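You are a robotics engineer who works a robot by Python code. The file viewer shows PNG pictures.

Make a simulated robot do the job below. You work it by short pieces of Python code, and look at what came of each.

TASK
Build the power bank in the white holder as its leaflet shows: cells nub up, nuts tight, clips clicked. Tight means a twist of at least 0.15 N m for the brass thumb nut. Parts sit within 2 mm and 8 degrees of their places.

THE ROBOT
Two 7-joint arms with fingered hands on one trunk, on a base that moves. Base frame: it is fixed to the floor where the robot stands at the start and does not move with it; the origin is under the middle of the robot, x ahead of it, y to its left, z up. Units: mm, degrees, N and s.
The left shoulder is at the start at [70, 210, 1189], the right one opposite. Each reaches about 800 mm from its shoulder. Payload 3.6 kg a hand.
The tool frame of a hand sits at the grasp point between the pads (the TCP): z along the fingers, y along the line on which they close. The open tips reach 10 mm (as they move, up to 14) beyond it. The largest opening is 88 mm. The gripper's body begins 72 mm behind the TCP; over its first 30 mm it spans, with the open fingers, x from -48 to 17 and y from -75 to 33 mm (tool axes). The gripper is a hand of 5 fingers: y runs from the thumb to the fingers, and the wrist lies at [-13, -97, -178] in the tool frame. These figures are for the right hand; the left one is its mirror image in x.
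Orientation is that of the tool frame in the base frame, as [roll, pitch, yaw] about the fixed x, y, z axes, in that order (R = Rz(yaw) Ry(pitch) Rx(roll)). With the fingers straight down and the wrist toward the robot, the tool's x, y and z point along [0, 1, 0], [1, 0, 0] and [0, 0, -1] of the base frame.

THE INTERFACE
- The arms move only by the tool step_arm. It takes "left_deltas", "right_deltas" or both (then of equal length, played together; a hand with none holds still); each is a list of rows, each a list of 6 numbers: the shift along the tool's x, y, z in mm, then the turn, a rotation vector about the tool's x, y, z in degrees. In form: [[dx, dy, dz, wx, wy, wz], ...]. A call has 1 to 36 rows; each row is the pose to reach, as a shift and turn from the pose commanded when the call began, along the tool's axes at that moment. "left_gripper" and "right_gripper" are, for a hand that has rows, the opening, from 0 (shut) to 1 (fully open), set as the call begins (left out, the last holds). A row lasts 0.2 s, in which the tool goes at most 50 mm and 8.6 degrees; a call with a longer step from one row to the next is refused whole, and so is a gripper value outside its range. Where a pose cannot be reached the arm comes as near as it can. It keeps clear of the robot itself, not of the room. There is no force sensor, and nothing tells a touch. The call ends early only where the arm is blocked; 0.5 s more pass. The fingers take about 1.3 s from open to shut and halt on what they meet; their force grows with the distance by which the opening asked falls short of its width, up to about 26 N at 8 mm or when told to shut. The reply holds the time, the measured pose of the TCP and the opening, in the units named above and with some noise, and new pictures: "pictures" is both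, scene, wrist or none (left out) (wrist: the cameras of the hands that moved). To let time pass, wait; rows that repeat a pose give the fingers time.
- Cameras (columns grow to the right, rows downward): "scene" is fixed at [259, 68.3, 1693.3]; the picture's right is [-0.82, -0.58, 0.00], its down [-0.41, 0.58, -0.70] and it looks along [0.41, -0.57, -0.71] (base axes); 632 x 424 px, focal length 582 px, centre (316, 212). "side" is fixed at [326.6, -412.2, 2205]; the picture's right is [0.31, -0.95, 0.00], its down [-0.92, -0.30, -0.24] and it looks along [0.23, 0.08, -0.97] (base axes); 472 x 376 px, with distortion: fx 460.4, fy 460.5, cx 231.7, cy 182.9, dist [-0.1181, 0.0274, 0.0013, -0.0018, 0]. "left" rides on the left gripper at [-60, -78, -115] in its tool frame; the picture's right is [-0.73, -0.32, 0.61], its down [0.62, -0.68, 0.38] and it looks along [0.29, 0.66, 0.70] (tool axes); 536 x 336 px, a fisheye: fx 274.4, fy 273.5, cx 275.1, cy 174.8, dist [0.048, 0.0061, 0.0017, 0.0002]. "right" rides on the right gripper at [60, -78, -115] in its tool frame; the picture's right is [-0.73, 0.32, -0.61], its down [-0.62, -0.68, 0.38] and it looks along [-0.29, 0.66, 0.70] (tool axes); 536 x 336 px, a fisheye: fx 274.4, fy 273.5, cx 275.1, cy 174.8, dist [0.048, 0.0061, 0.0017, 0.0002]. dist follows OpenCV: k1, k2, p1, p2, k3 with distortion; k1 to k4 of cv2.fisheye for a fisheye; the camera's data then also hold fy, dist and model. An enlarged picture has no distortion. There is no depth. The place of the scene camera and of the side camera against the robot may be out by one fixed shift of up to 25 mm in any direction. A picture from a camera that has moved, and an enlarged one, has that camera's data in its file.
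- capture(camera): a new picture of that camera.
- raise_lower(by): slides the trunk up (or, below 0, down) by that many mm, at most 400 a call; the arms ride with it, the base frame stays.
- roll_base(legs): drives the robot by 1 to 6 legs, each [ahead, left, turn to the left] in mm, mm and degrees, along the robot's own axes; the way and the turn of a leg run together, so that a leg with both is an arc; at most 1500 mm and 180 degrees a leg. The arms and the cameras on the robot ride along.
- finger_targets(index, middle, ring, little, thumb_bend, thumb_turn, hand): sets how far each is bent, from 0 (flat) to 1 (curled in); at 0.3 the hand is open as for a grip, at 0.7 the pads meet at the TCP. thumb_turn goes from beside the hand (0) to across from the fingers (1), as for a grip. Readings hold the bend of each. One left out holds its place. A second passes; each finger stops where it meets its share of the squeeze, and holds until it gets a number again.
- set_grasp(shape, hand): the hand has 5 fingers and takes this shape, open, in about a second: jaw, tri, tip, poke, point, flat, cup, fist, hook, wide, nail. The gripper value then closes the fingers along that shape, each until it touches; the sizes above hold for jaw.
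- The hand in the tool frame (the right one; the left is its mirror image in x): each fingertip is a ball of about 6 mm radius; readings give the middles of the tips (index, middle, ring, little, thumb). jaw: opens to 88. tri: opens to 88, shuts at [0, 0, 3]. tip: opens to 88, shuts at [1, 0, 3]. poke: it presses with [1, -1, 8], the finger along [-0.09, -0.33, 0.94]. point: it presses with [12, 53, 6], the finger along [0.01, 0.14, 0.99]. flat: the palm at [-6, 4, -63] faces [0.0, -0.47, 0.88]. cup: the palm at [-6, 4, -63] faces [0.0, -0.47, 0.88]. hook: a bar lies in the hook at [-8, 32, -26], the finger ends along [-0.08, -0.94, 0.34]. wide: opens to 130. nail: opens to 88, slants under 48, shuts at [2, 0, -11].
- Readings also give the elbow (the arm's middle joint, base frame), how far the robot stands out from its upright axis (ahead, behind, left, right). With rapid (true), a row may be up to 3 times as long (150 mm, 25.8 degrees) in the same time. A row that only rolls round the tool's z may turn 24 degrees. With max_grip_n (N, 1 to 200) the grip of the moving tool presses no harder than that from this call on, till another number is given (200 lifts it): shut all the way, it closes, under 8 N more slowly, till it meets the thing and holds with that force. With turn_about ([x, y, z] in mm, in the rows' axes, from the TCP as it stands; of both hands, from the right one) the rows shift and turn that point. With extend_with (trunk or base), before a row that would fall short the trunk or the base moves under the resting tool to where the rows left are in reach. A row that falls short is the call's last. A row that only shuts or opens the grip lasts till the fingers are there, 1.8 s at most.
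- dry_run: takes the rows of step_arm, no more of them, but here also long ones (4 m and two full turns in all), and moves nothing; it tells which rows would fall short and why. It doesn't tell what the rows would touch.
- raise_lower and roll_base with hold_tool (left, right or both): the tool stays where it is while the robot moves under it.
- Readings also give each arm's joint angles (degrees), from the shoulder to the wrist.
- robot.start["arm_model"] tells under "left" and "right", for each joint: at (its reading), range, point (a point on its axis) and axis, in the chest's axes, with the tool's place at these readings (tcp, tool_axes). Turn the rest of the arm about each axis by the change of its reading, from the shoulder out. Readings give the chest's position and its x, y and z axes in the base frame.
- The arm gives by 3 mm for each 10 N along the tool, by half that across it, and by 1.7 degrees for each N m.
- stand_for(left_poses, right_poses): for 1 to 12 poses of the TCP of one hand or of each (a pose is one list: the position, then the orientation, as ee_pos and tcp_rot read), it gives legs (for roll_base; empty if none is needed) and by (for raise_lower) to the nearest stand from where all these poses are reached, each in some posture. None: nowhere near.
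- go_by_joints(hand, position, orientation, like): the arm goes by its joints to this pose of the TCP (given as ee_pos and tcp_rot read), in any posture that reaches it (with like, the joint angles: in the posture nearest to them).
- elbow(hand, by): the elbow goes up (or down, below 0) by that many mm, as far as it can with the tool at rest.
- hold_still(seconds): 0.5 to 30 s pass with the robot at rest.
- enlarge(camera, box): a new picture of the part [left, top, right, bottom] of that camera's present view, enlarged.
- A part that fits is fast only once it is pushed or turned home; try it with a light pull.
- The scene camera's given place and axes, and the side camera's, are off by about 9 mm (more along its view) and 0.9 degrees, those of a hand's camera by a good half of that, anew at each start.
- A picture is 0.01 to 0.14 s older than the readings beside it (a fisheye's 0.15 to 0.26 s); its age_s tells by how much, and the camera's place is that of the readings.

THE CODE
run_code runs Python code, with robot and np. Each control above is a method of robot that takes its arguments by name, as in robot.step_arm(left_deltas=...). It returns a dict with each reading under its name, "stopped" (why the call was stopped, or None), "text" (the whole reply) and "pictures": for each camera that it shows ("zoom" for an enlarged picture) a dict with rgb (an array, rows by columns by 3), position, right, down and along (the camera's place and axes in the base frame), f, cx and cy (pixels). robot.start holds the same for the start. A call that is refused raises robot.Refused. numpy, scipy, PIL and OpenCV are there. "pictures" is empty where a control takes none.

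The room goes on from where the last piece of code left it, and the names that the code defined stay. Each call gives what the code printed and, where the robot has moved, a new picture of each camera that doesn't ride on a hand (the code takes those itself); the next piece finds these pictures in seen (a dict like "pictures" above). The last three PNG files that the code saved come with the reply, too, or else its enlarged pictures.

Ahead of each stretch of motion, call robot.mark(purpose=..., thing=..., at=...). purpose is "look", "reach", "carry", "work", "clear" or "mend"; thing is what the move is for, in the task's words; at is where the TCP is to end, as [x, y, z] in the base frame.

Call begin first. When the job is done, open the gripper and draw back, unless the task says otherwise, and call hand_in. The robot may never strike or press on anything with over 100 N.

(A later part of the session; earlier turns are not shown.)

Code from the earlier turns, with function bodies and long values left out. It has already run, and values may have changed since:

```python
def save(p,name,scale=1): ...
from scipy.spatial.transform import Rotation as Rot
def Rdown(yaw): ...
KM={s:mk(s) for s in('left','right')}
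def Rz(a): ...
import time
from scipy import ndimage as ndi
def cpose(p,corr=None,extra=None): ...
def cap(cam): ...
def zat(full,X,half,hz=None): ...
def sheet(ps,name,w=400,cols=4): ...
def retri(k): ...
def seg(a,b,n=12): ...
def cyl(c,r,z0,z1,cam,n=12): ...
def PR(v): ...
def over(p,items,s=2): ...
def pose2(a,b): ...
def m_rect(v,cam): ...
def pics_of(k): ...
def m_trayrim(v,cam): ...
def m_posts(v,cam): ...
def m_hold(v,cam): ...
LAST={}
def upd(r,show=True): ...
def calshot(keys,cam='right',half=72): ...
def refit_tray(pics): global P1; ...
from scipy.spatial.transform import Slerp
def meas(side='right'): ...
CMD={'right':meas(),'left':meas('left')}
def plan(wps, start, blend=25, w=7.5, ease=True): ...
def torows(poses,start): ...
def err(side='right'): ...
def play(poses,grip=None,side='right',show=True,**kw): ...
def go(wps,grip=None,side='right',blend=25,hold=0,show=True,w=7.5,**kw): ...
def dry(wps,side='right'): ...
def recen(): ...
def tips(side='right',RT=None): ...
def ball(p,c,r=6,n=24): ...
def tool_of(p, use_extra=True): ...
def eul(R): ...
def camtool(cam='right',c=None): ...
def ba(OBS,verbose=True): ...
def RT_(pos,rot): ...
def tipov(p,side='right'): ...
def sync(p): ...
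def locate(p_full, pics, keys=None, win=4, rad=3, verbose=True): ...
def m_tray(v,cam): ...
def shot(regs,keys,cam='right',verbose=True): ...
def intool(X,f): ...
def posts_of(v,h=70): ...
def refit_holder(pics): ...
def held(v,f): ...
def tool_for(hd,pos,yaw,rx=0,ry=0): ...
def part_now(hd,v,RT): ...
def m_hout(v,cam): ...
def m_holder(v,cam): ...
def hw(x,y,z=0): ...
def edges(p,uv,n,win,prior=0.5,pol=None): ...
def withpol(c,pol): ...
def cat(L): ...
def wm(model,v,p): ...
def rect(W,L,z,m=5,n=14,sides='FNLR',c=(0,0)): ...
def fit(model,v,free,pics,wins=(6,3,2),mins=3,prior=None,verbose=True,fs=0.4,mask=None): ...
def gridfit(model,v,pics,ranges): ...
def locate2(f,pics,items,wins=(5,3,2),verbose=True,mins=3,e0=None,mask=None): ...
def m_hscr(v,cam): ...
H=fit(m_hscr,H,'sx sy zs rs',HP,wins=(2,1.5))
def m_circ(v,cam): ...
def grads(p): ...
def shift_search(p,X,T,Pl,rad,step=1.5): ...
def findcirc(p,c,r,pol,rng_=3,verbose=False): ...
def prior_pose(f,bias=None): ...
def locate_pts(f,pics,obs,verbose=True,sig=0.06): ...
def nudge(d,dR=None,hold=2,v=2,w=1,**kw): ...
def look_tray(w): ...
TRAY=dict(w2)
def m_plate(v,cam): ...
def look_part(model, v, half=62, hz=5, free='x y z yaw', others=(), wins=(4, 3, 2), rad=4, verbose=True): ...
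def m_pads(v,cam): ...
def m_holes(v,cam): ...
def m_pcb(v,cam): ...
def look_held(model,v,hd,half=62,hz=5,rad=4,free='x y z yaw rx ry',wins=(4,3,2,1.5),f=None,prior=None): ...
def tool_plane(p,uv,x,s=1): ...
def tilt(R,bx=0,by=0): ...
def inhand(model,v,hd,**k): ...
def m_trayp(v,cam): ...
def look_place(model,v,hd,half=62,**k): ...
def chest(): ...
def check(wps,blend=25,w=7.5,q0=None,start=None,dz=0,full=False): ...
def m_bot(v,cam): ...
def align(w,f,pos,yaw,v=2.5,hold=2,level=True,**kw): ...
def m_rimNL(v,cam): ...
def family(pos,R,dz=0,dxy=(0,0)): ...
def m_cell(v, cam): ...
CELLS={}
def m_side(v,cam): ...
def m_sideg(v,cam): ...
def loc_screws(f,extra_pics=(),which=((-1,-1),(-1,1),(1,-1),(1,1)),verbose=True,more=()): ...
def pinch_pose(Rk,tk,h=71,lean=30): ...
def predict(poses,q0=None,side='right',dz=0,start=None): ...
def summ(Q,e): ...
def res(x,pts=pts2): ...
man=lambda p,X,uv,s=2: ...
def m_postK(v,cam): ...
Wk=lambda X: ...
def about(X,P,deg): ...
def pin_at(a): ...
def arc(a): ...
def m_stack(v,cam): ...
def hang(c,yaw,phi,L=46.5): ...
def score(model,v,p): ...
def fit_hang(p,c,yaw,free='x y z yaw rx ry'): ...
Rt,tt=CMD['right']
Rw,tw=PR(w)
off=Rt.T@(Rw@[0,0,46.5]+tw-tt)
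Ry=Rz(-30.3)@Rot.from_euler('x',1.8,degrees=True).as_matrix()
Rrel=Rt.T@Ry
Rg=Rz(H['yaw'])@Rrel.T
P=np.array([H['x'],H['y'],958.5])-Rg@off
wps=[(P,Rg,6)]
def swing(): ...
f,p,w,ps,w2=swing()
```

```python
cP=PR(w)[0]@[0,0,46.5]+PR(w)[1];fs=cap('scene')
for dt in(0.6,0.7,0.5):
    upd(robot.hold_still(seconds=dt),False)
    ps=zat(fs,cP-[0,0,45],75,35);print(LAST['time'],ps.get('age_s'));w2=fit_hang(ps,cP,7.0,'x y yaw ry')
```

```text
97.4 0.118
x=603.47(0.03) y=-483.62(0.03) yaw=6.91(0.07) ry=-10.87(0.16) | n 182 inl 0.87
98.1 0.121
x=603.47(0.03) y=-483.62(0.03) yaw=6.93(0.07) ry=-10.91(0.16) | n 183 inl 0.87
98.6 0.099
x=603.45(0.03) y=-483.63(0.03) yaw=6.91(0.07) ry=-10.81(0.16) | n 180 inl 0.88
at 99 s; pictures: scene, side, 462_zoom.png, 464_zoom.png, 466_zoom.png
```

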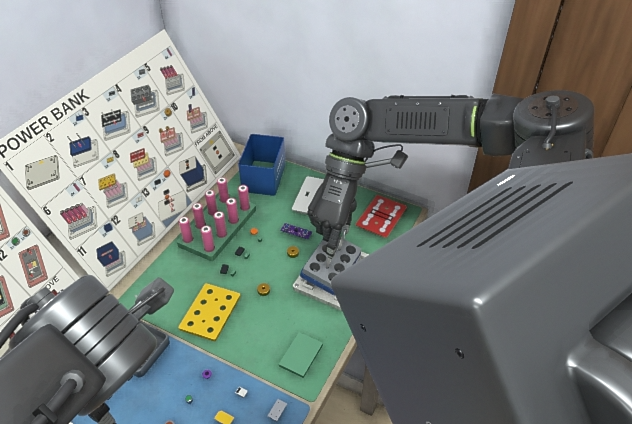

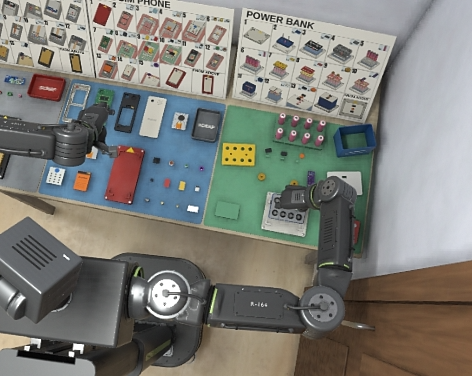

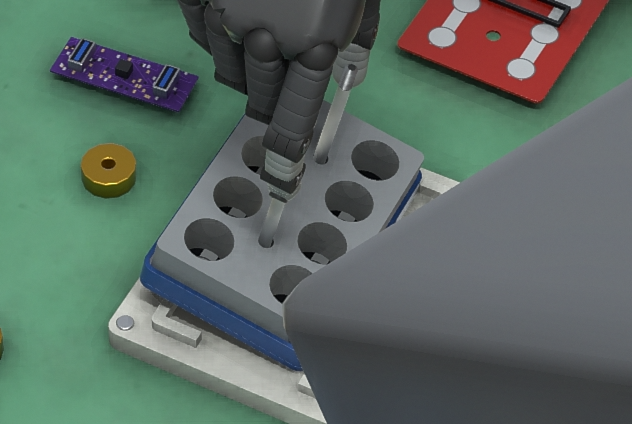

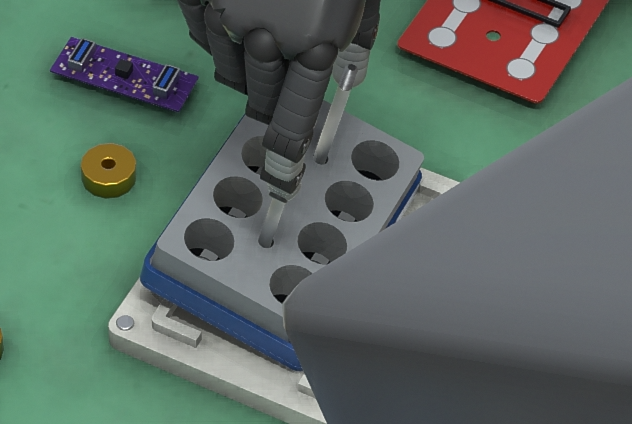

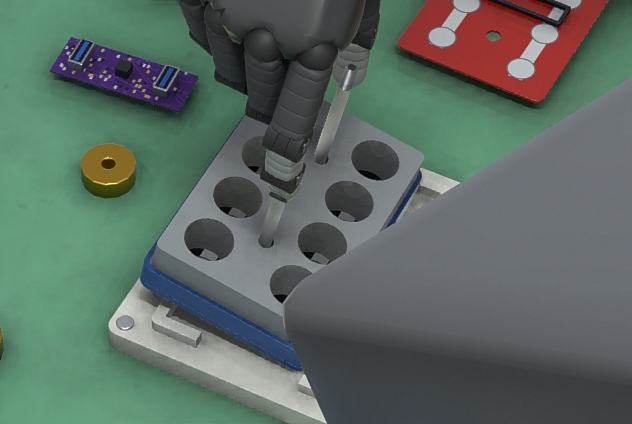

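```python
sync(f);hd=held(w,f)
tg=hw(0,0,0);tg[2]=896.3+7.5
P,Rg=tool_for(hd,tg,7.04);print(P,eul(Rg))
R0,t0=CMD['right']
Rm=Slerp([0,1],Rot.from_matrix([R0,Rg]))(0.25).as_matrix()
wps=[(t0+(P-t0)*0.5+[0,0.3,2],Rm,2),(P,Rg,2)]
Q=check(wps,w=1.8,full=True)
P2,_=tool_for(hd,[tg[0],tg[1],896.3],7.04);Q=check(wps+[(P2,Rg,2)],w=1.8)
print(KM['right'][5])
```

```text
[ 593.97 -482.    952.62] [-179.15  -11.46 -169.73]
rows 8 min|q6| 77 max step 2 margin 0 err 50.7 end q [  85.   89. -102.   84.  127.  -81.  -96.] elbow [ 379. -573. 1214.]
[  85.   95. -102.   91.  127.  -78. -101.] [ 594. -483.  952.]
[  85.   94. -102.   90.  127.  -80. -100.] [ 594. -482.  954.]
[  85.   93. -102.   89.  127.  -81.  -99.] [ 594. -482.  954.]
[  85.   92. -102.   88.  127.  -81.  -98.] [ 594. -482.  954.]
[  85.   91. -102.   87.  127.  -81.  -98.] [ 594. -482.  953.]
[  84.   90. -102.   86.  127.  -81.  -97.] [ 594. -482.  953.]
[  84.   89. -102.   85.  127.  -81.  -96.] [ 594. -482.  953.]
[  85.   89. -102.   84.  127.  -81.  -96.] [ 594. -482.  953.]
rows 12 min|q6| 77 max step 2 margin 0 err 49.4 end q [  85.   88. -104.   84.  128.  -81.  -97.] elbow [ 381. -572. 1213.]
[[ -66.  170.]
 [ -23.  147.]
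 [-147.  147.]
 [   2.  144.]
 [-164.  164.]
 [ -81.   81.]
 [-172.  172.]]
at 99 s; pictures: none, as the robot has not moved
```

```python
ex,ey=Rz(7.04)[:,0],Rz(7.04)[:,1]
R0,t0=CMD['right']
wps=[(t0+ey*1.0-ex*1.5,None,1.5),(t0+ey*1.0-ex*15.0+[0,0,-0.3],None,2.5)]
Q=check(wps,blend=1)
robot.mark(purpose='mend',thing='blue tray with black plate and grey spacer',at=list(map(float,wps[-1][0])))
go(wps,blend=1,hold=2)
def stack_look():
    time.sleep(0.3);f=cap('right');obs=loc_screws(f);Rt,tt=tool_of(f);c=tt+Rt@off;yw=eul(Rt@Rrel)[2]
    p=zat(f,c-[0,0,48],70,25);p['extra']=f['extra'];w=fit_hang(p,c,yw);R,t=PR(w)
    loc=lambda X:(Rz(7.04).T@(X-hw(0,0,0))+[0,0,872.35]).round(2)
    print('local pinch',loc(R@[0,0,46.5]+t),'near edge',loc(R@[-36,0,-23.45]+t),'far edge',loc(R@[36,0,-23.45]+t))
    return f,p,w
f,p,w=stack_look();save(over(p,[(m_plate,w)]),'a.png');print(LAST['right_fingertips'])
```

```text
rows 8 min|q6| 77 max step 1 margin 4 err 0.0 end q [  85.   98. -102.   95.  126.  -77. -102.] elbow [ 328. -585. 1218.]
t 100.7 stop None pos [578.3, -484.1, 952.1] rot [-178.6, 0.3, -169.8] open 44.3 q [84.7, 99.0, -101.7, 95.8, 125.6, -76.8, -101.2] elbow [326.2, -586.3, 1222.0] chest z 1223.2
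   off cmd [-0.83 -0.14  0.77] [-0.02 -0.2   0.01]
(-1, -1) r 2.87 q 0.69; (-1, 1) r 2.91 q 1.00; (1, -1) r 3.05 q 1.00; (1, 1) r 3.03 q 0.27; pts 3 max res 0.04 tool [ 578.86 -484.27  950.7 ] [-178.63    0.14 -169.82] vs reading [ 0.56 -0.17 -1.4 ]
x=587.46(0.04) y=-482.92(0.05) z=902.73(0.11) yaw=6.96(0.04) rx=1.20(0.10) ry=-11.58(0.14) | n 185 inl 0.94
local pinch [-14.78  -0.89 948.27] near edge [-36.     0.6  872.53] far edge [ 34.53   0.5  886.98]
[[1.3, 27.6, 2.5], [-7.2, -1.6, -49.6], [-21.1, -4.0, -55.1], [-30.9, -5.0, -58.7], [0.5, -30.6, 3.3]]
at 101 s; pictures: scene, side, a.png
```

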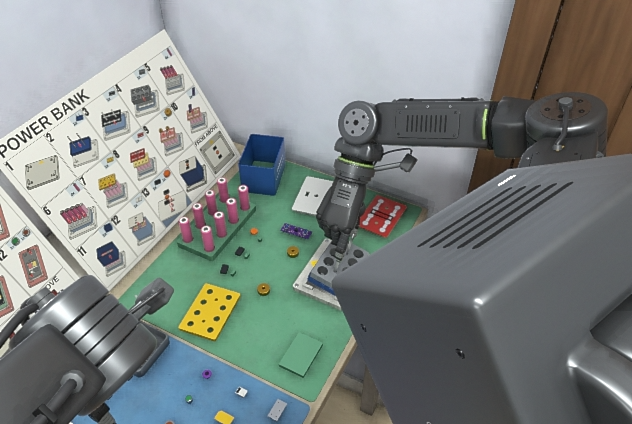

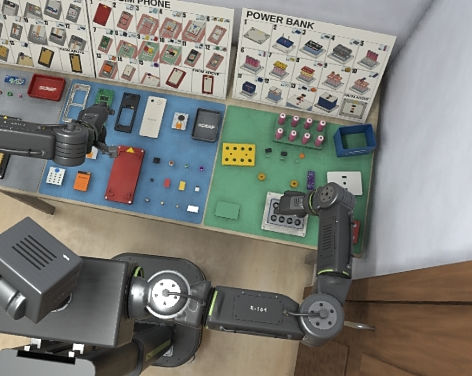

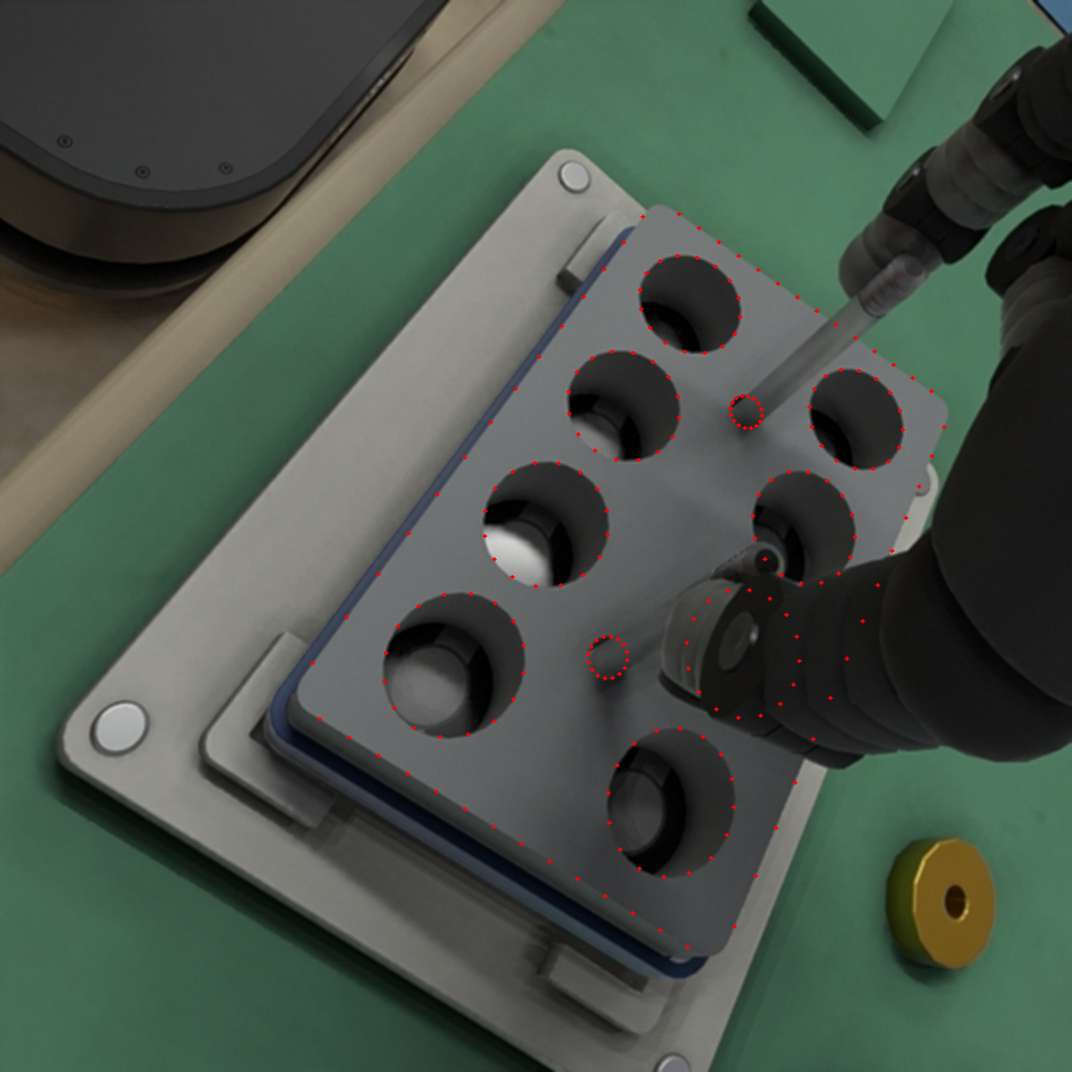

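```python
pa=zat(f,hw(-30,50,4),22,8);pb=zat(f,hw(-30,-50,4),22,8)
for q_ in(pa,pb): q_['extra']=f['extra']
R,t=PR(w);tt=t+R@[0,0,-23.45];tv=dict(TRAY,x=tt[0],y=tt[1],z=tt[2],rx=w['rx'],ry=w['ry'],yaw=w['yaw'])
tv2=fit(m_tray,tv,'x y z yaw rx ry',[p],wins=(4,3,2))
fs=cap('scene');pc=zat(fs,hw(0,50,8),45,10)
sheet([pa,pb,pc],'a.png',w=560,cols=3);save(over(p,[(m_tray,tv2)]),'b.png');print(tv)
```

```text
x=592.11(0.07) y=-482.41(0.11) z=880.40(0.26) yaw=6.97(0.05) rx=0.57(0.21) ry=-11.21(0.09) | n 102 inl 0.88
{'x': np.float64(592.0769254480067), 'y': np.float64(-481.86296234105447), 'z': np.float64(879.7576647785897), 'yaw': 6.963073337177756, 'W': 72, 'L': 102, 'h': 11.7, 't': 1.9776111077618819, 'd': 46, 'r': 2.435001530550583, 'p1': 76, 'rx': 1.1958147988604526, 'ry': -11.580053702400663}
at 101 s; pictures: a.png, b.png
```

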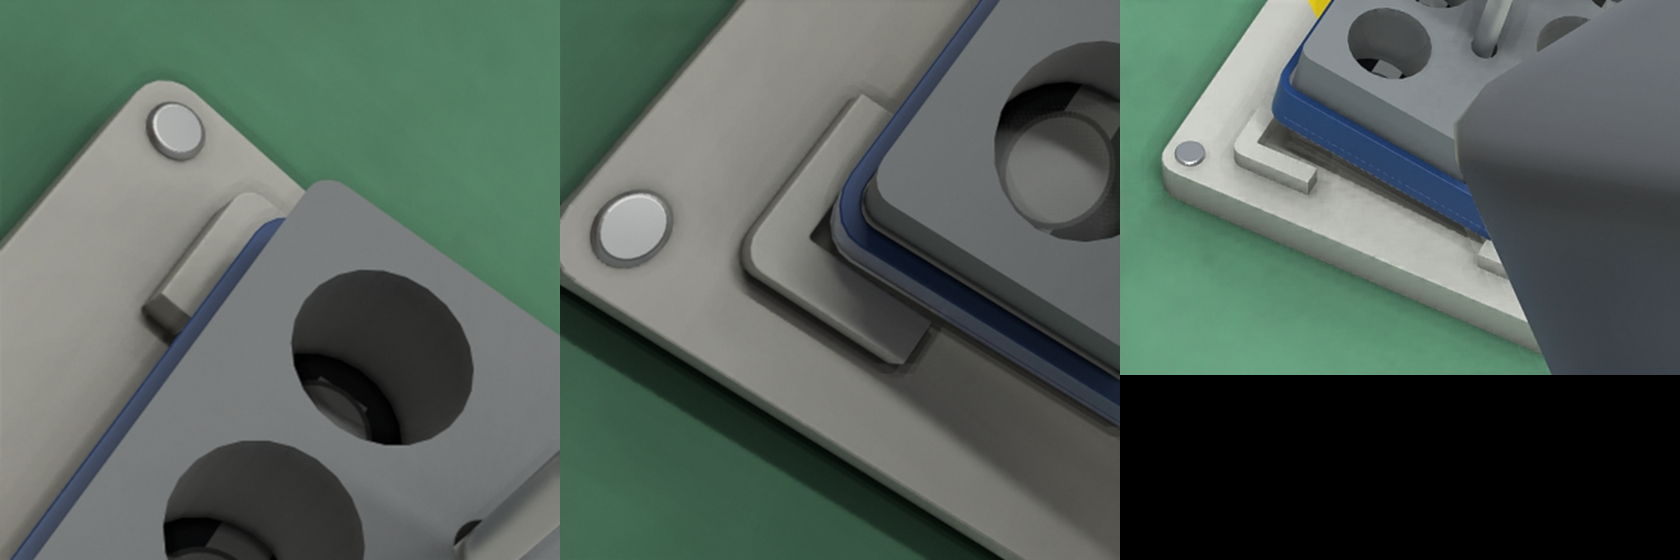

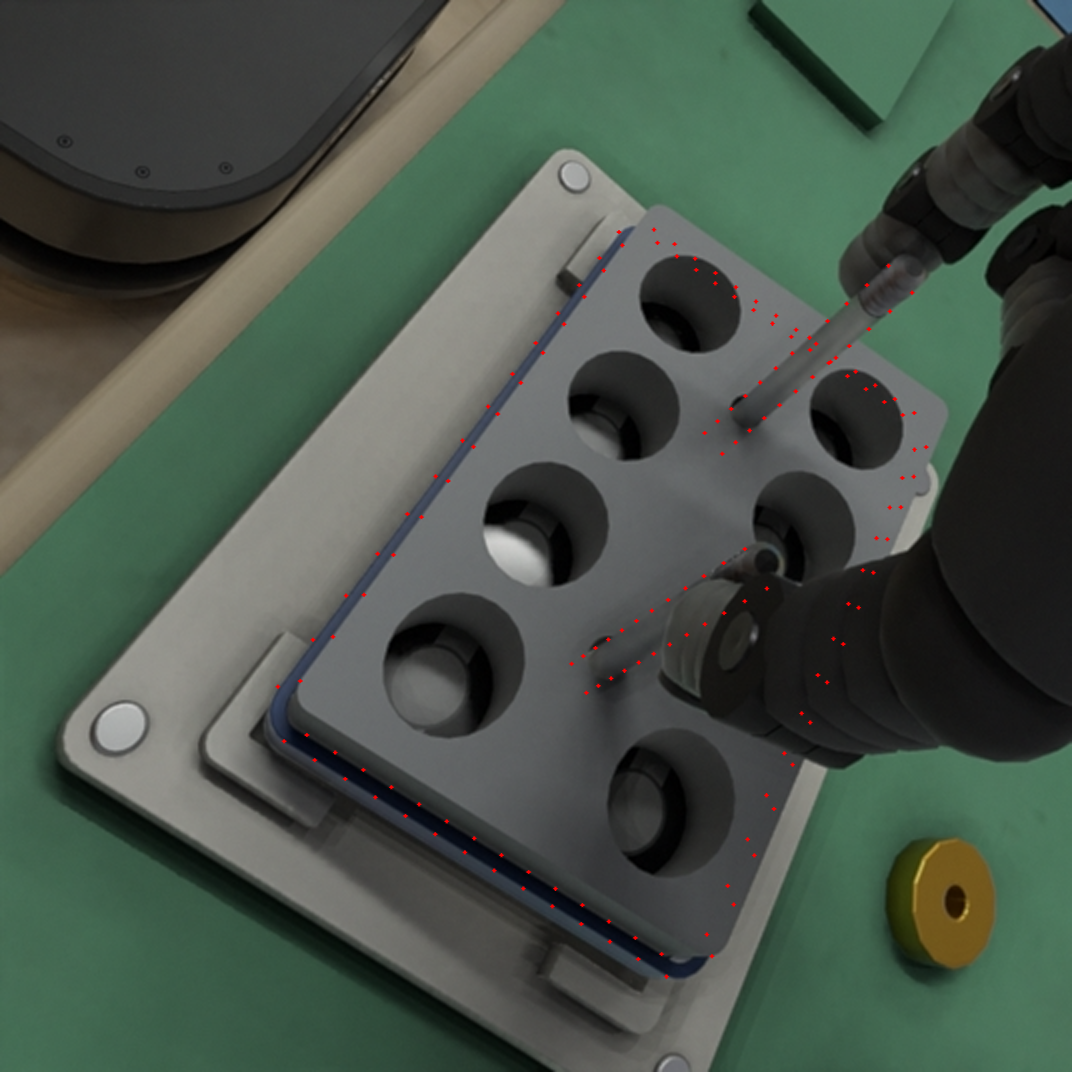

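```python
sync(f);R0,t0=CMD['right'];p0=np.array([-14.78,-0.89,948.27]);ps_=[]
for k,ph in enumerate(np.radians([11,9.5,7.5,5.5,3.8,2.4,1.2,0.4,0])):
    L=np.array([-36.0+36*np.cos(ph)-70*np.sin(ph),-0.89+min(1,(k+1)/4)*0.8,872.85+70*np.cos(ph)+36*np.sin(ph)-0.9])
    ps_.append((R0,t0+Rz(7.04)@(L-p0)))
Q,el,e=predict(ps_);print(Q[-1].round(0),e)
robot.mark(purpose='mend',thing='blue tray with black plate and grey spacer',at=list(map(float,ps_[-1][1])))
play(ps_+ps_[-1:]*2)
f,p,w=stack_look()
R,t=PR(w);tt=t+R@[0,0,-23.45];tv=dict(TRAY,x=tt[0],y=tt[1],z=tt[2],rx=w['rx'],ry=w['ry'],yaw=w['yaw'])
tv2=fit(m_tray,tv,'x y z yaw rx ry',[p],wins=(4,3,2))
save(over(p,[(m_plate,w),(m_tray,tv2)]),'a.png');print(LAST['right_fingertips'])
fs=cap('scene');pc=zat(fs,hw(0,50,8),45,10);save(pc,'b.png')
```

```text
[  84.   95. -103.   92.  127.  -76. -103.] 3.707694296544692e-07
t 103.0 stop None pos [593.1, -480.4, 945.9] rot [-178.6, 0.2, -169.8] open 44.5 q [84.2, 96.0, -102.0, 93.0, 126.3, -76.1, -101.6] elbow [341.9, -580.0, 1214.6] chest z 1223.2
   off cmd [-0.33  1.26  1.52] [-0.02 -0.06  0.02]
(-1, -1) r 2.87 q 0.75; (-1, 1) r 2.90 q 1.00; (1, -1) r 3.03 q 0.85; (1, 1) r 2.97 q 0.94; pts 4 max res 0.09 tool [ 592.87 -481.36  945.25] [-178.59    0.08 -169.76] vs reading [-0.23 -0.96 -0.65]
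x=592.41(0.03) y=-481.99(0.05) z=896.84(0.11) yaw=6.98(0.04) rx=0.21(0.09) ry=-0.08(0.11) | n 194 inl 0.92
local pinch [ -0.48   0.21 943.34] near edge [-36.38   0.5  873.34] far edge [ 35.62   0.43 873.44]
x=592.48(0.10) y=-481.70(0.16) z=871.47(0.40) yaw=7.07(0.06) rx=0.58(0.26) ry=0.23(0.20) | n 99 inl 0.70
[[1.3, 27.6, 2.5], [-7.2, -1.6, -49.6], [-21.1, -4.0, -55.1], [-30.9, -5.0, -58.7], [-0.5, -30.0, 2.5]]
at 103 s; pictures: scene, side, a.png, b.png
```

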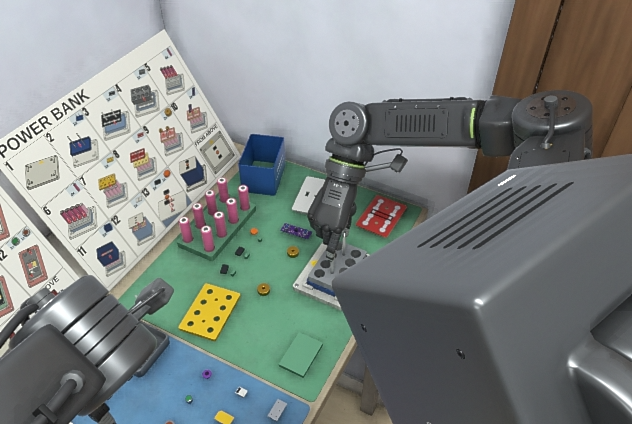

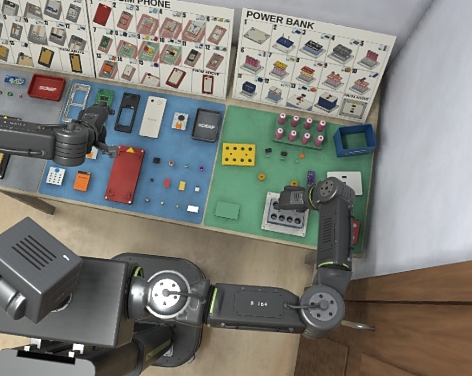

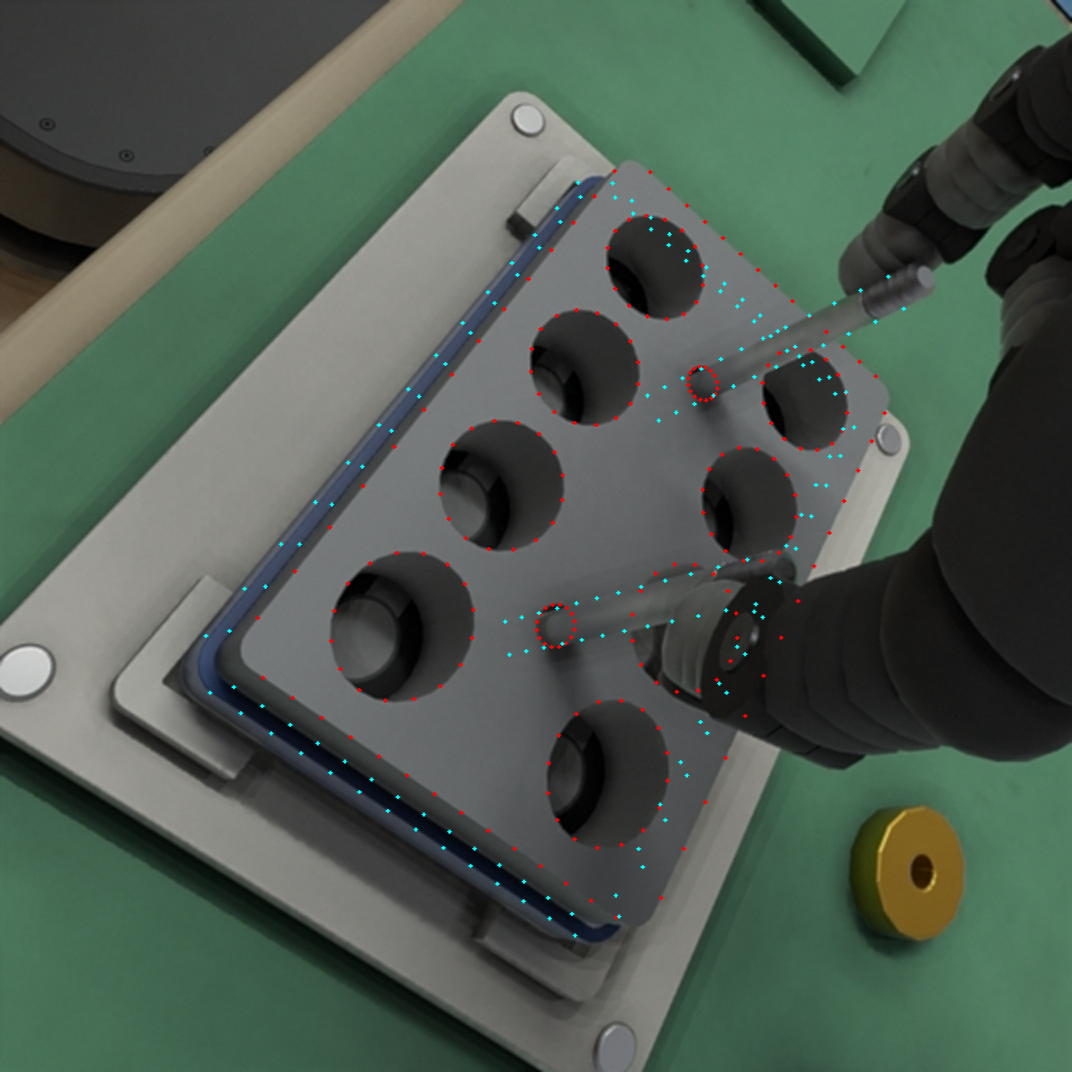

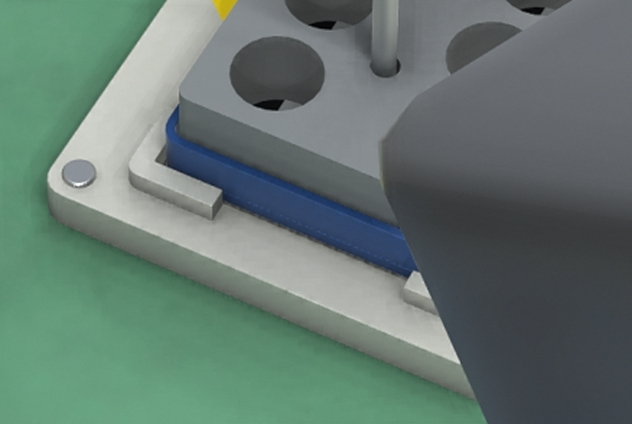

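```python
sync(f);R0,t0=CMD['right'];G=dict(w)
cxyz=lambda k:np.array([CELLS[k]['x'],CELLS[k]['y'],CELLS[k]['z']])
JOBS=[('cN1',18,34.5,-10),('cN2',18,11.5,10),('cN3',18,-11.5,-10),('cN4',18,-34.5,10),('cF1',-18,34.5,10),('cF2',-18,11.5,-10),('cF3',-18,-11.5,10),('cF4',-18,-34.5,-10)]
c=cxyz('cN1')
wps=[(t0+[0,0,38],None,14),(np.r_[c[:2],975]-[25,8,0],Rdown(7-10+12),35),(np.r_[c[:2],938],Rdown(7-10),14)]
Q=check(wps,blend=15,full=True)
q=Q[-1];st=(Rdown(-3),np.r_[c[:2],938])
for k,lx,ly,dy in JOBS:
    c=cxyz(k);hp=hw(lx,ly);R=Rdown(7+dy);zz=975 if lx>0 else 1030
    wp=[(np.r_[c[:2],975],R,35),(np.r_[c[:2],923],R,14),(np.r_[c[:2],zz],R,20),(np.r_[hp[:2],zz],R,35),(np.r_[hp[:2],940],R,14),(np.r_[hp[:2],975],R,14)]
    print(k,end=' ');Q=check(wp,q0=q,start=st);q=Q[-1];st=(R,wp[-1][0])
```

```text
rows 19 min|q6| 41 max step 14 margin 0 err 1.9 end q [  83.   70. -100.   90.   58.  -45.   51.] elbow [ 466. -526. 1202.]
[  85.   96. -102.   92.  126.  -77. -102.] [ 593. -481.  952.]
[  86.   97. -100.   93.  126.  -79. -100.] [ 593. -481.  966.]
[ 87.  97. -98.  93. 126. -81. -98.] [ 596. -480.  979.]
[ 87.  97. -98.  93. 126. -77. -92.] [ 608. -475.  983.]
[ 87.  96. -98.  94. 126. -72. -85.] [ 624. -469.  982.]
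[ 87.  95. -98.  94. 125. -67. -78.] [ 640. -462.  981.]
[ 87.  94. -98.  94. 124. -62. -71.] [ 656. -456.  981.]
[ 86.  93. -98.  95. 121. -57. -62.] [ 672. -449.  980.]
[ 86.  92. -98.  96. 117. -52. -53.] [ 688. -443.  979.]
[ 86.  91. -98.  96. 112. -48. -42.] [ 704. -437.  979.]
[ 86.  89. -98.  97. 106. -45. -29.] [ 720. -430.  978.]
[ 86.  87. -98.  97.  98. -42. -16.] [ 736. -424.  977.]
[ 86.  84. -98.  97.  89. -41.  -2.] [ 752. -417.  977.]
[ 87.  82. -99.  97.  80. -42.  13.] [ 768. -411.  976.]
[ 87.  79. -99.  96.  72. -44.  26.] [ 784. -405.  974.]
[ 86.  76. -99.  94.  67. -44.  35.] [ 795. -401.  966.]
[  85.   74. -100.   93.   63.  -45.   42.] [ 803. -398.  955.]
[  84.   71. -100.   91.   60.  -45.   48.] [ 810. -396.  944.]
[  83.   70. -100.   90.   58.  -45.   51.] [ 814. -394.  938.]
cN1 rows 16 min|q6| 45 max step 8 margin 12 err 0.0 end q [  84.  111. -101.  132.   51.  -49.   51.] elbow [ 260. -588. 1226.]
cN2 rows 21 min|q6| 35 max step 10 margin 12 err 0.0 end q [ 83. 113. -99. 123.  79. -38.   8.] elbow [ 249. -587. 1230.]
cN3 rows 21 min|q6| 38 max step 9 margin 19 err 0.0 end q [  83.  114. -100.  125.   60.  -44.   39.] elbow [ 246. -587. 1229.]
cN4 rows 22 min|q6| 34 max step 12 margin 19 err 0.0 end q [ 82. 114. -98. 114.  91. -38.  -7.] elbow [ 246. -587. 1232.]
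cF1 rows 32 min|q6| 38 max step 10 margin 11 err 0.0 end q [  88.  120. -104.  131.   73.  -41.   11.] elbow [ 212. -581. 1220.]
cF2 rows 33 min|q6| 39 max step 10 margin 9 err 0.0 end q [  98.  122. -111.  134.   56.  -52.   37.] elbow [ 203. -577. 1193.]
cF3 rows 33 min|q6| 37 max step 14 margin 10 err 0.0 end q [ 108.  125. -113.  123.   81.  -52.   -6.] elbow [ 197. -571. 1166.]
cF4 rows 33 min|q6| 31 max step 12 margin 12 err 0.0 end q [ 121.  130. -118.  126.   62.  -62.   16.] elbow [ 193. -557. 1121.]
at 103 s; pictures: none, as the robot has not moved
```

```python
c=cxyz('cN1')
robot.mark(purpose='clear',thing='blue tray posts',at=list(map(float,t0+[0,0,38])))
play([CMD['right']],grip=0.68)
wps=[(t0+[0,0,14],None,12),(t0+[0,0,38],Rz(-8)@R0,14),(np.r_[c[:2],975]-[25,8,0],Rdown(7-10+12),35),(np.r_[c[:2],941],Rdown(7-10),14)]
Q=check(wps,blend=10)
robot.mark(purpose='reach',thing='cell 1',at=[c[0],c[1],941.])
go(wps,blend=10,hold=2)
time.sleep(0.3);f=cap('right');prior_pose(f)
p=zat(f,c+[10,-10,-20],55,25);p['extra']=f['extra']
save(over(p,[(m_cell,CELLS[k]) for k in CELLS]+[tipov(p)]),'a.png');save(f,'b.png',2)
fs=cap('scene');ps=zat(fs,hw(0,0,30),75,40);G2=fit(m_plate,dict(G,rx=0,ry=0),'x y yaw',[ps],wins=(5,3,2));save(over(ps,[(m_plate,G2)],1),'c.png')
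```

```text
t 104.6 stop None pos [593.2, -480.3, 945.8] rot [-178.6, 0.3, -169.8] open 60.3 q [84.2, 96.0, -102.1, 93.0, 126.4, -76.0, -101.7] elbow [341.9, -580.0, 1214.6] chest z 1223.2
   off cmd [0.33 1.06 0.55] [ 0.05 -0.21 -0.04]
rows 18 min|q6| 42 max step 14 margin 3 err 0.0 end q [ 83.  70. -99.  90.  58. -46.  50.] elbow [ 465. -527. 1202.]
t 108.8 stop None pos [815.1, -392.7, 940.1] rot [-180.0, 0.2, 87.1] open 60.1 q [82.1, 70.5, -98.9, 90.8, 57.4, -46.2, 51.3] elbow [461.5, -526.5, 1201.5] chest z 1225.9
   off cmd [ 1.08  1.73 -0.9 ] [-0.2   0.01  0.1 ]
x=592.88(0.03) y=-482.44(0.03) yaw=6.90(0.06) | n 151 inl 0.91
at 109 s; pictures: scene, side, a.png, b.png, c.png
```

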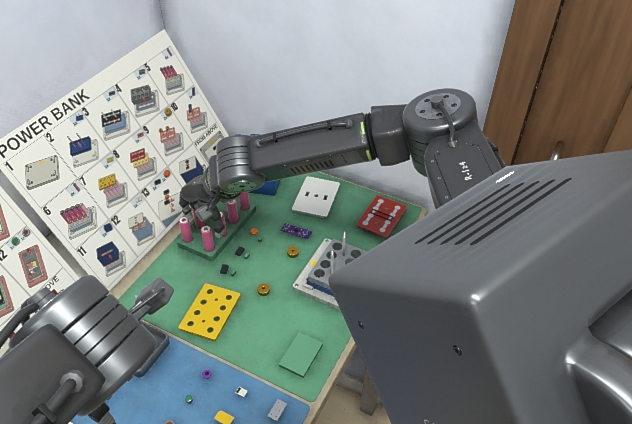

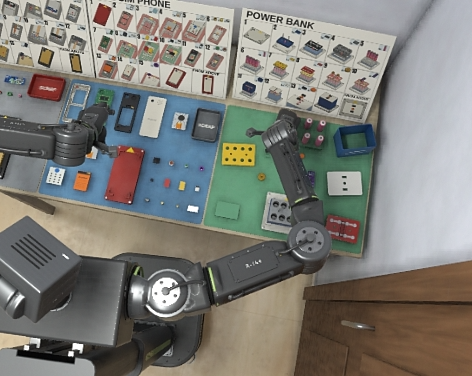

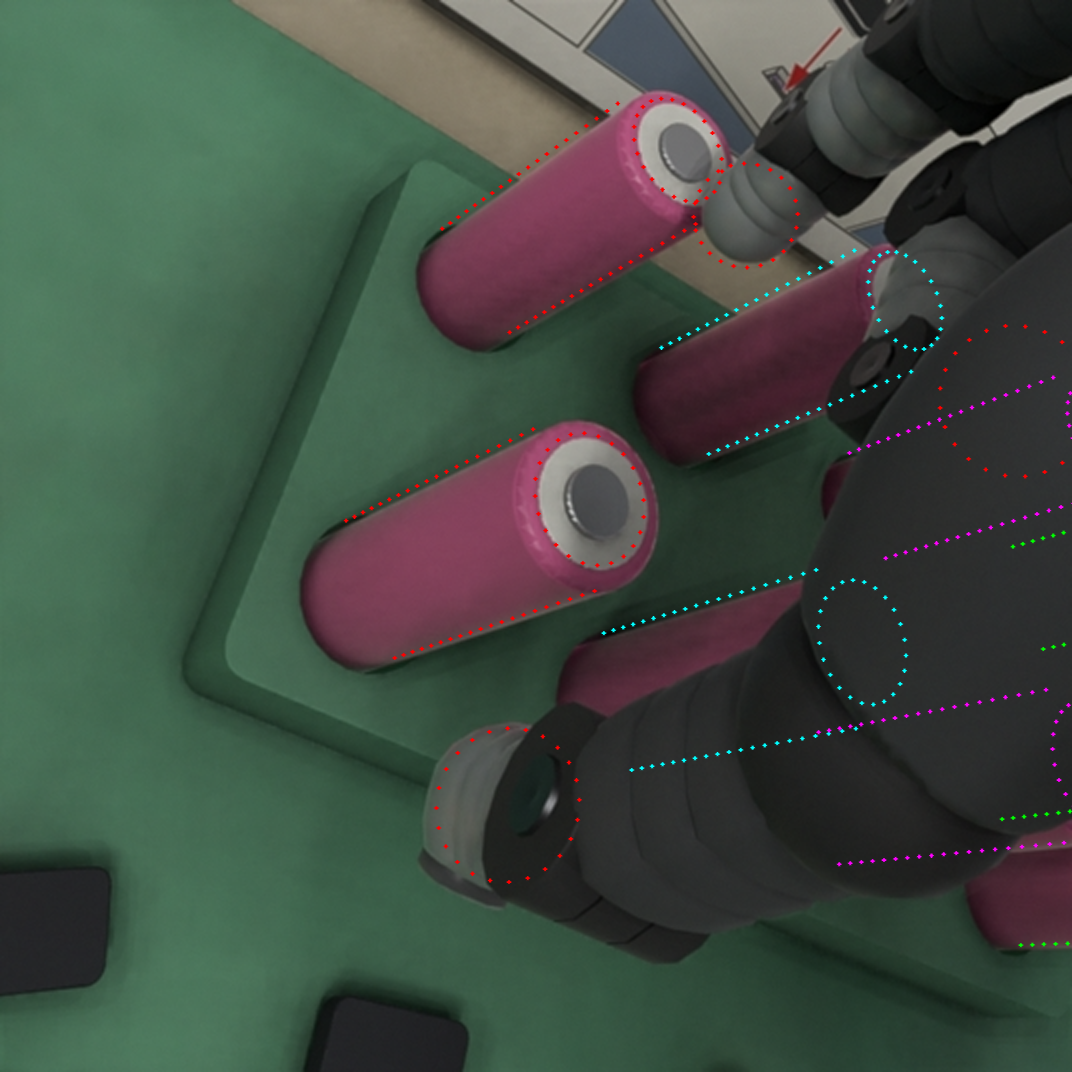

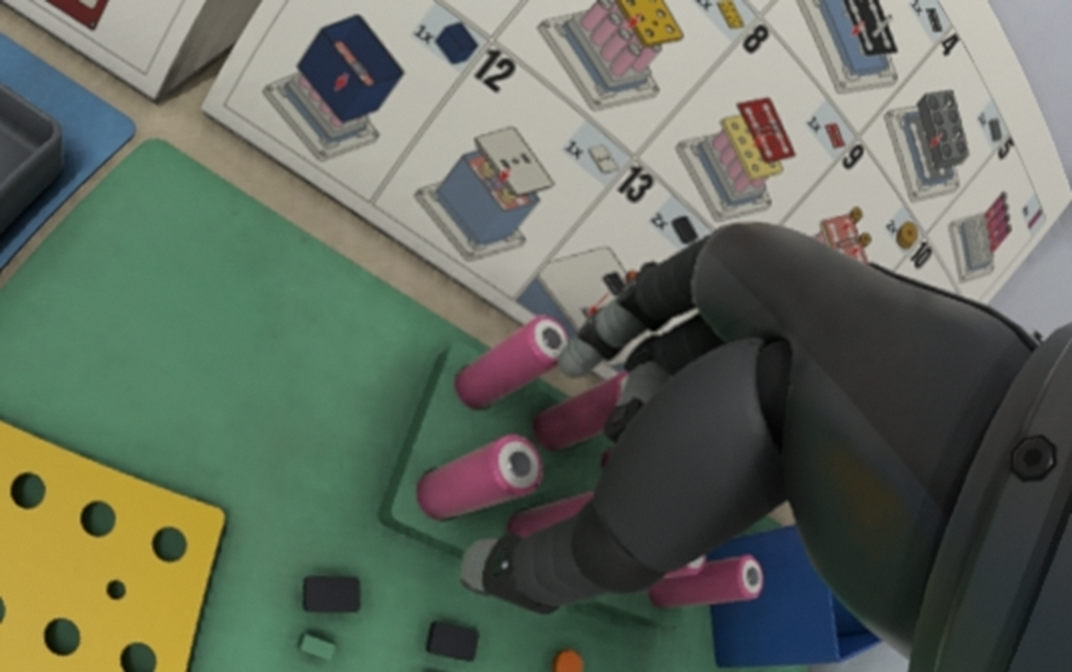

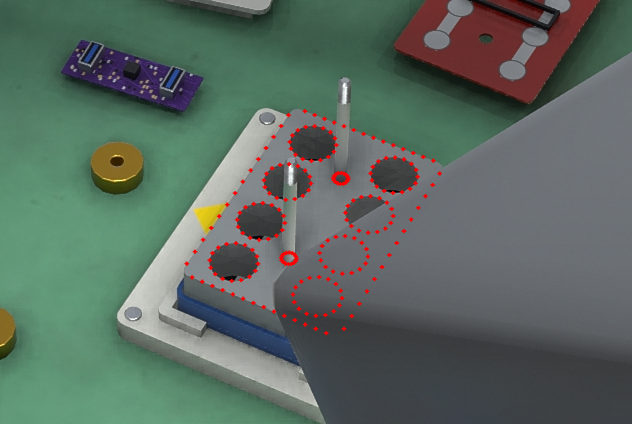

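```python
def pinkmask(p,uv):
    im=p['rgb'].astype(float)
    if '_pk' not in p:
        pk=(im[...,0]>1.25*im[...,1]+8)&(im[...,2]>im[...,1]*1.05);p['_pk']=ndi.binary_dilation(pk,iterations=5)
    q=np.clip(np.rint(uv).astype(int),0,[im.shape[1]-1,im.shape[0]-1]);return p['_pk'][q[:,1],q[:,0]]
def m_cellp(v,cam):
    X,T,Pl=m_cell(v,cam);Pl=Pl.copy();Pl[24:]=np.array([1,-1,0.0]) if False else Pl[24:];return X,T,Pl
LEFT=list(CELLS)
def look_cell(k,others=None):
    time.sleep(0.3);f=cap('right');prior_pose(f);v=CELLS[k];c=cxyz(k)
    p=zat(f,c+[0,0,-20],22,26);p['extra']=f['extra'];d=np.linalg.norm(c-p['position'])
    D=shift_search(p,*wm(m_cell,v,p),4*p['f']/d);e=f['extra'].copy();e[3:5]-=D/p['f']*((c-cpose(p)[1])@cpose(p)[0])[2]
    ps=[p];items=[(m_cell,v)]
    for o in(others or []):
        q=zat(f,cxyz(o)+[0,0,-20],22,26)
        if q is not None: ps.append(q);items.append((m_cell,CELLS[o]))
    locate2(f,ps,items,e0=e,wins=(4,3,2),mask=pinkmask)
    print('cell in tool',intool(c,f).round(2));return f,ps
f,ps=look_cell('cN1',['cF1'])
sheet([over(q,[(m_cell,CELLS[k]) for k in('cN1','cF1')]) for q in ps],'a.png',w=800,cols=2);print(LAST['right_fingertips'])
```

```text
located n 111 inl 1.00 tool [ 814.58 -392.44  940.52] [-179.99    0.06   87.33] vs reading [-0.52  0.26  0.42]
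cell in tool [[-2.   -0.46 14.12]]
[[0.5, 35.0, 2.8], [-6.7, -2.7, -40.2], [-21.3, -6.8, -45.3], [-31.3, -6.7, -52.6], [-0.5, -35.7, 2.8]]
at 109 s; pictures: a.png
```

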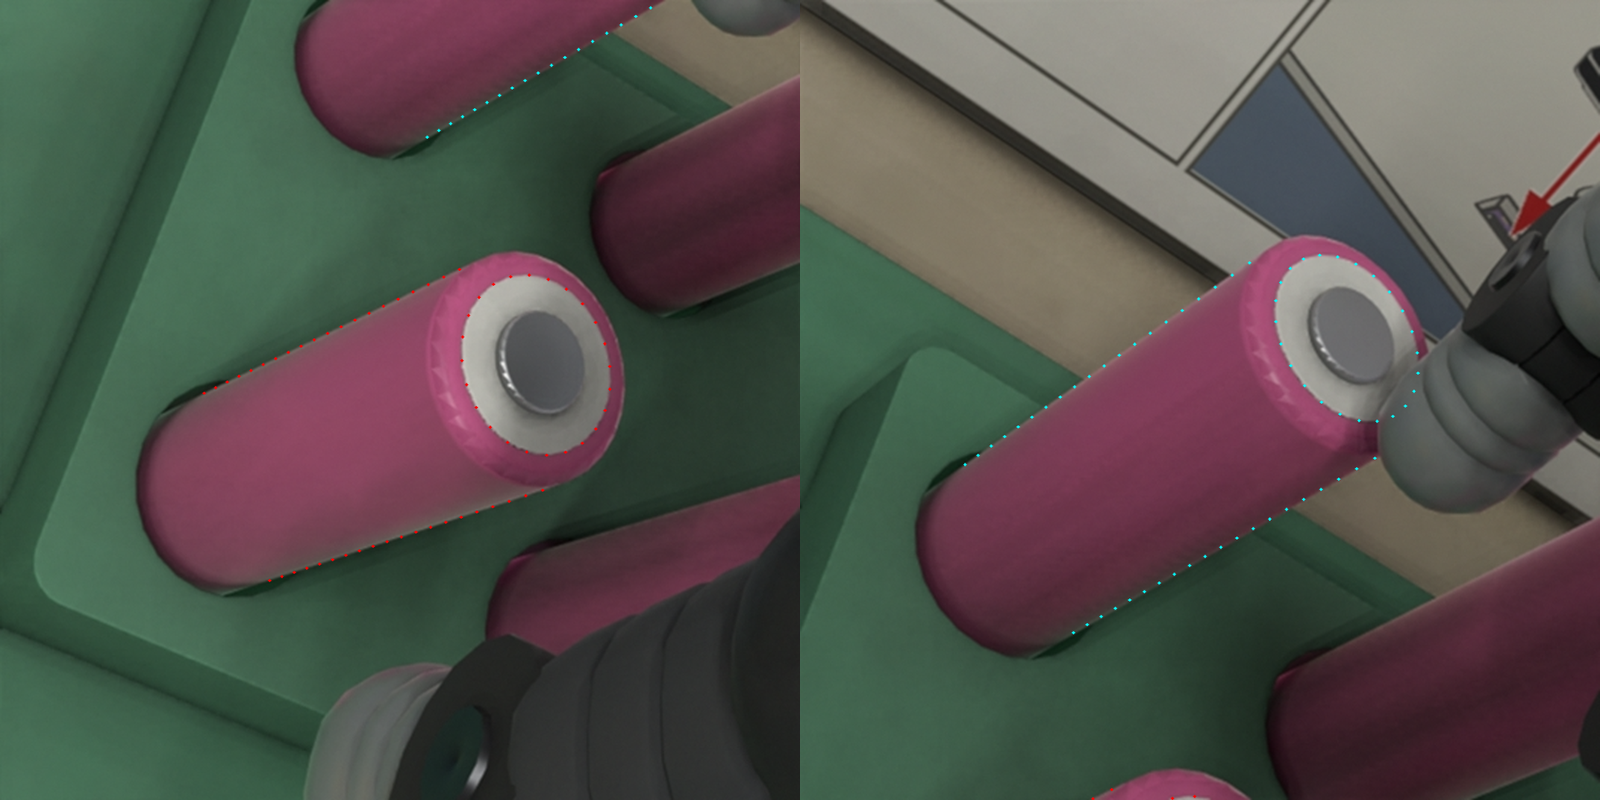

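```python
def cell_down(k,f,dy,depth=7.5):
    sync(f);R=Rdown(7+dy);P=cxyz(k)+[0,0,3.5-depth]-R@np.array([0.5,-0.3,0]);R0,t0=CMD['right']
    robot.mark(purpose='reach',thing='cell',at=list(map(float,P)))
    go([(np.r_[P[:2],t0[2]-7],R,6),(P,R,8)],grip=0.36,blend=3,hold=1,show=False)
def cell_inhand(k):
    time.sleep(0.3);f=cap('right');prior_pose(f);return f
cell_down('cN1',f,-10)
f,ps=look_cell('cN1',['cF1']);print(LAST['right_fingertips'],LAST['right_opening'])
save(over(ps[0],[(m_cell,CELLS['cN1']),tipov(ps[0])]),'a.png')
```

```text
located n 135 inl 0.99 tool [ 815.21 -395.66  921.94] [179.88   0.21  87.27] vs reading [-0.79  0.54  0.34]
cell in tool [[ 1.15 -1.24 -4.46]]
[[0.4, 21.6, 3.0], [-6.9, -3.2, -39.0], [-21.3, -6.8, -45.3], [-31.3, -6.7, -52.6], [0.4, -21.7, 2.1]] 32.1
at 110 s; pictures: scene, side, a.png
```

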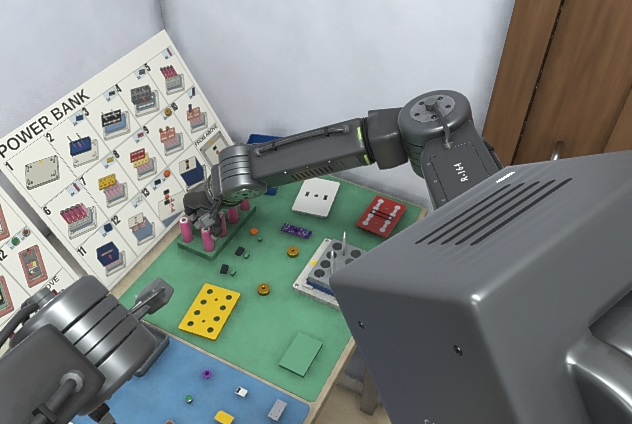

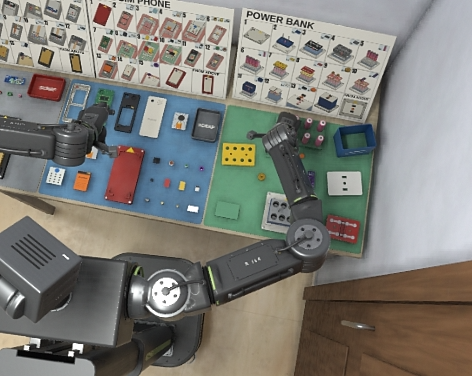

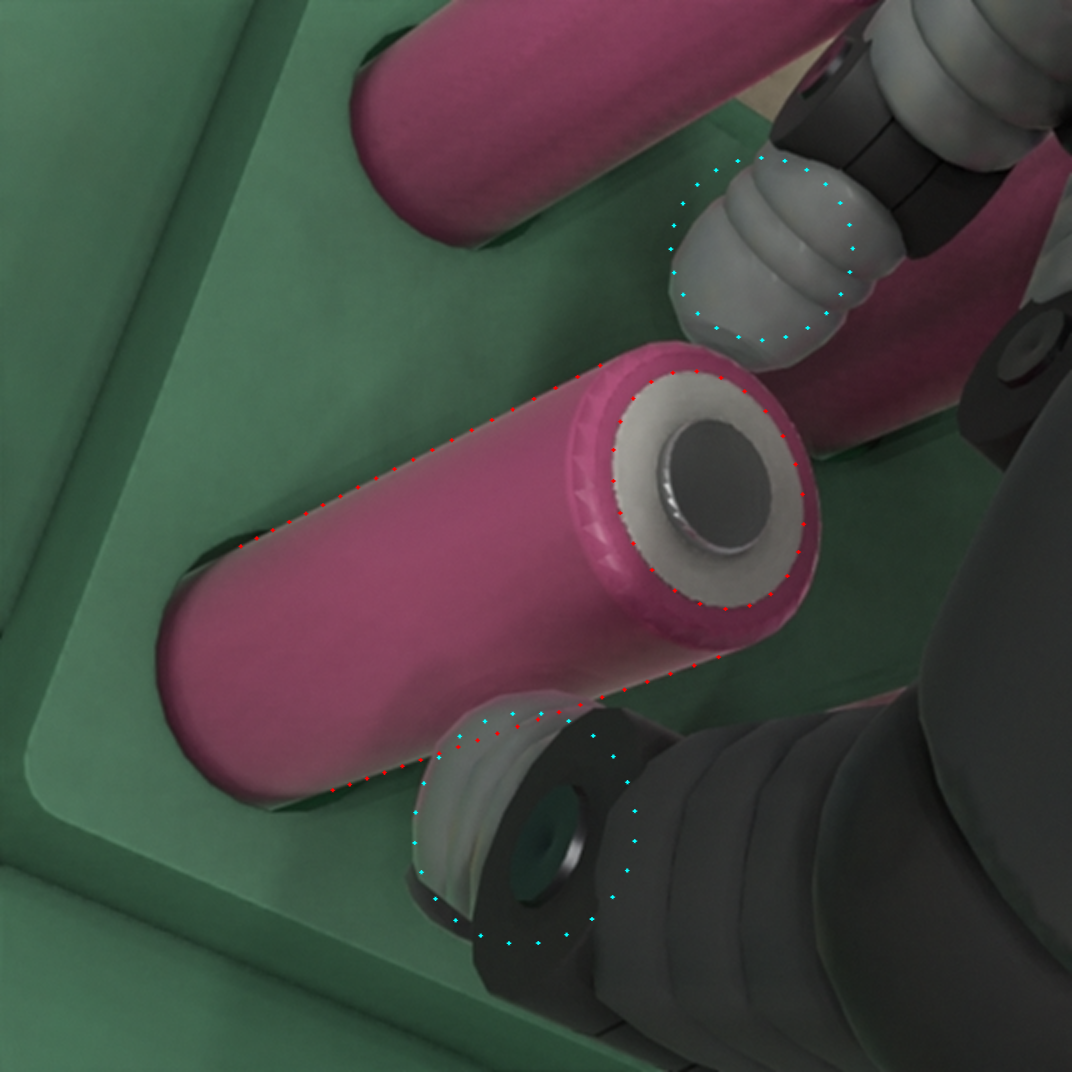

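```python
play([CMD['right']],grip=0.0,max_grip_n=9)
def fit_cell_held(f,v0,free='x y rx ry',wins=(5,3,2),extra_prior=None):
    R,t=PR(v0);p=zat(f,t+R@[0,0,-30],18,38);p['extra']=f['extra']
    w=fit(m_cell,v0,free,[p],wins=wins,mask=pinkmask,prior=extra_prior);return p,w
time.sleep(0.3);f=cap('right');prior_pose(f)
pf=zat(f,cxyz('cF1')+[0,0,-20],22,26);locate2(f,[pf],[(m_cell,CELLS['cF1'])],wins=(5,3,2),mask=pinkmask)
p,w=fit_cell_held(f,dict(CELLS['cN1'],yaw=0.));hd=held(w,f);print(hd[1],LAST['right_fingertips'])
save(over(p,[(m_cell,w),tipov(p)]),'a.png')
```

```text
t 111.9 stop None pos [816.1, -396.2, 921.8] rot [179.9, 0.2, 87.1] open 11.3 q [82.1, 69.6, -102.2, 89.2, 56.3, -43.1, 53.0] elbow [468.5, -525.9, 1203.0] chest z 1225.8
   off cmd [ 1.81 -1.25 -0.6 ] [-0.2  -0.09  0.1 ]
located n 56 inl 1.00 tool [ 815.35 -395.76  921.8 ] [179.88   0.25  87.09] vs reading [-0.75  0.44 -0.  ]
x=813.43(0.02) y=-394.38(0.02) rx=0.11(0.15) ry=-0.01(0.21) | n 42 inl 0.98
[ 1.26 -1.98 -4.61] [[0.9, 11.4, 4.4], [-7.0, -2.7, -43.8], [-21.0, -6.0, -50.2], [-29.8, -7.9, -55.0], [-0.2, -15.1, 2.1]]
at 112 s; pictures: scene, side, a.png
```

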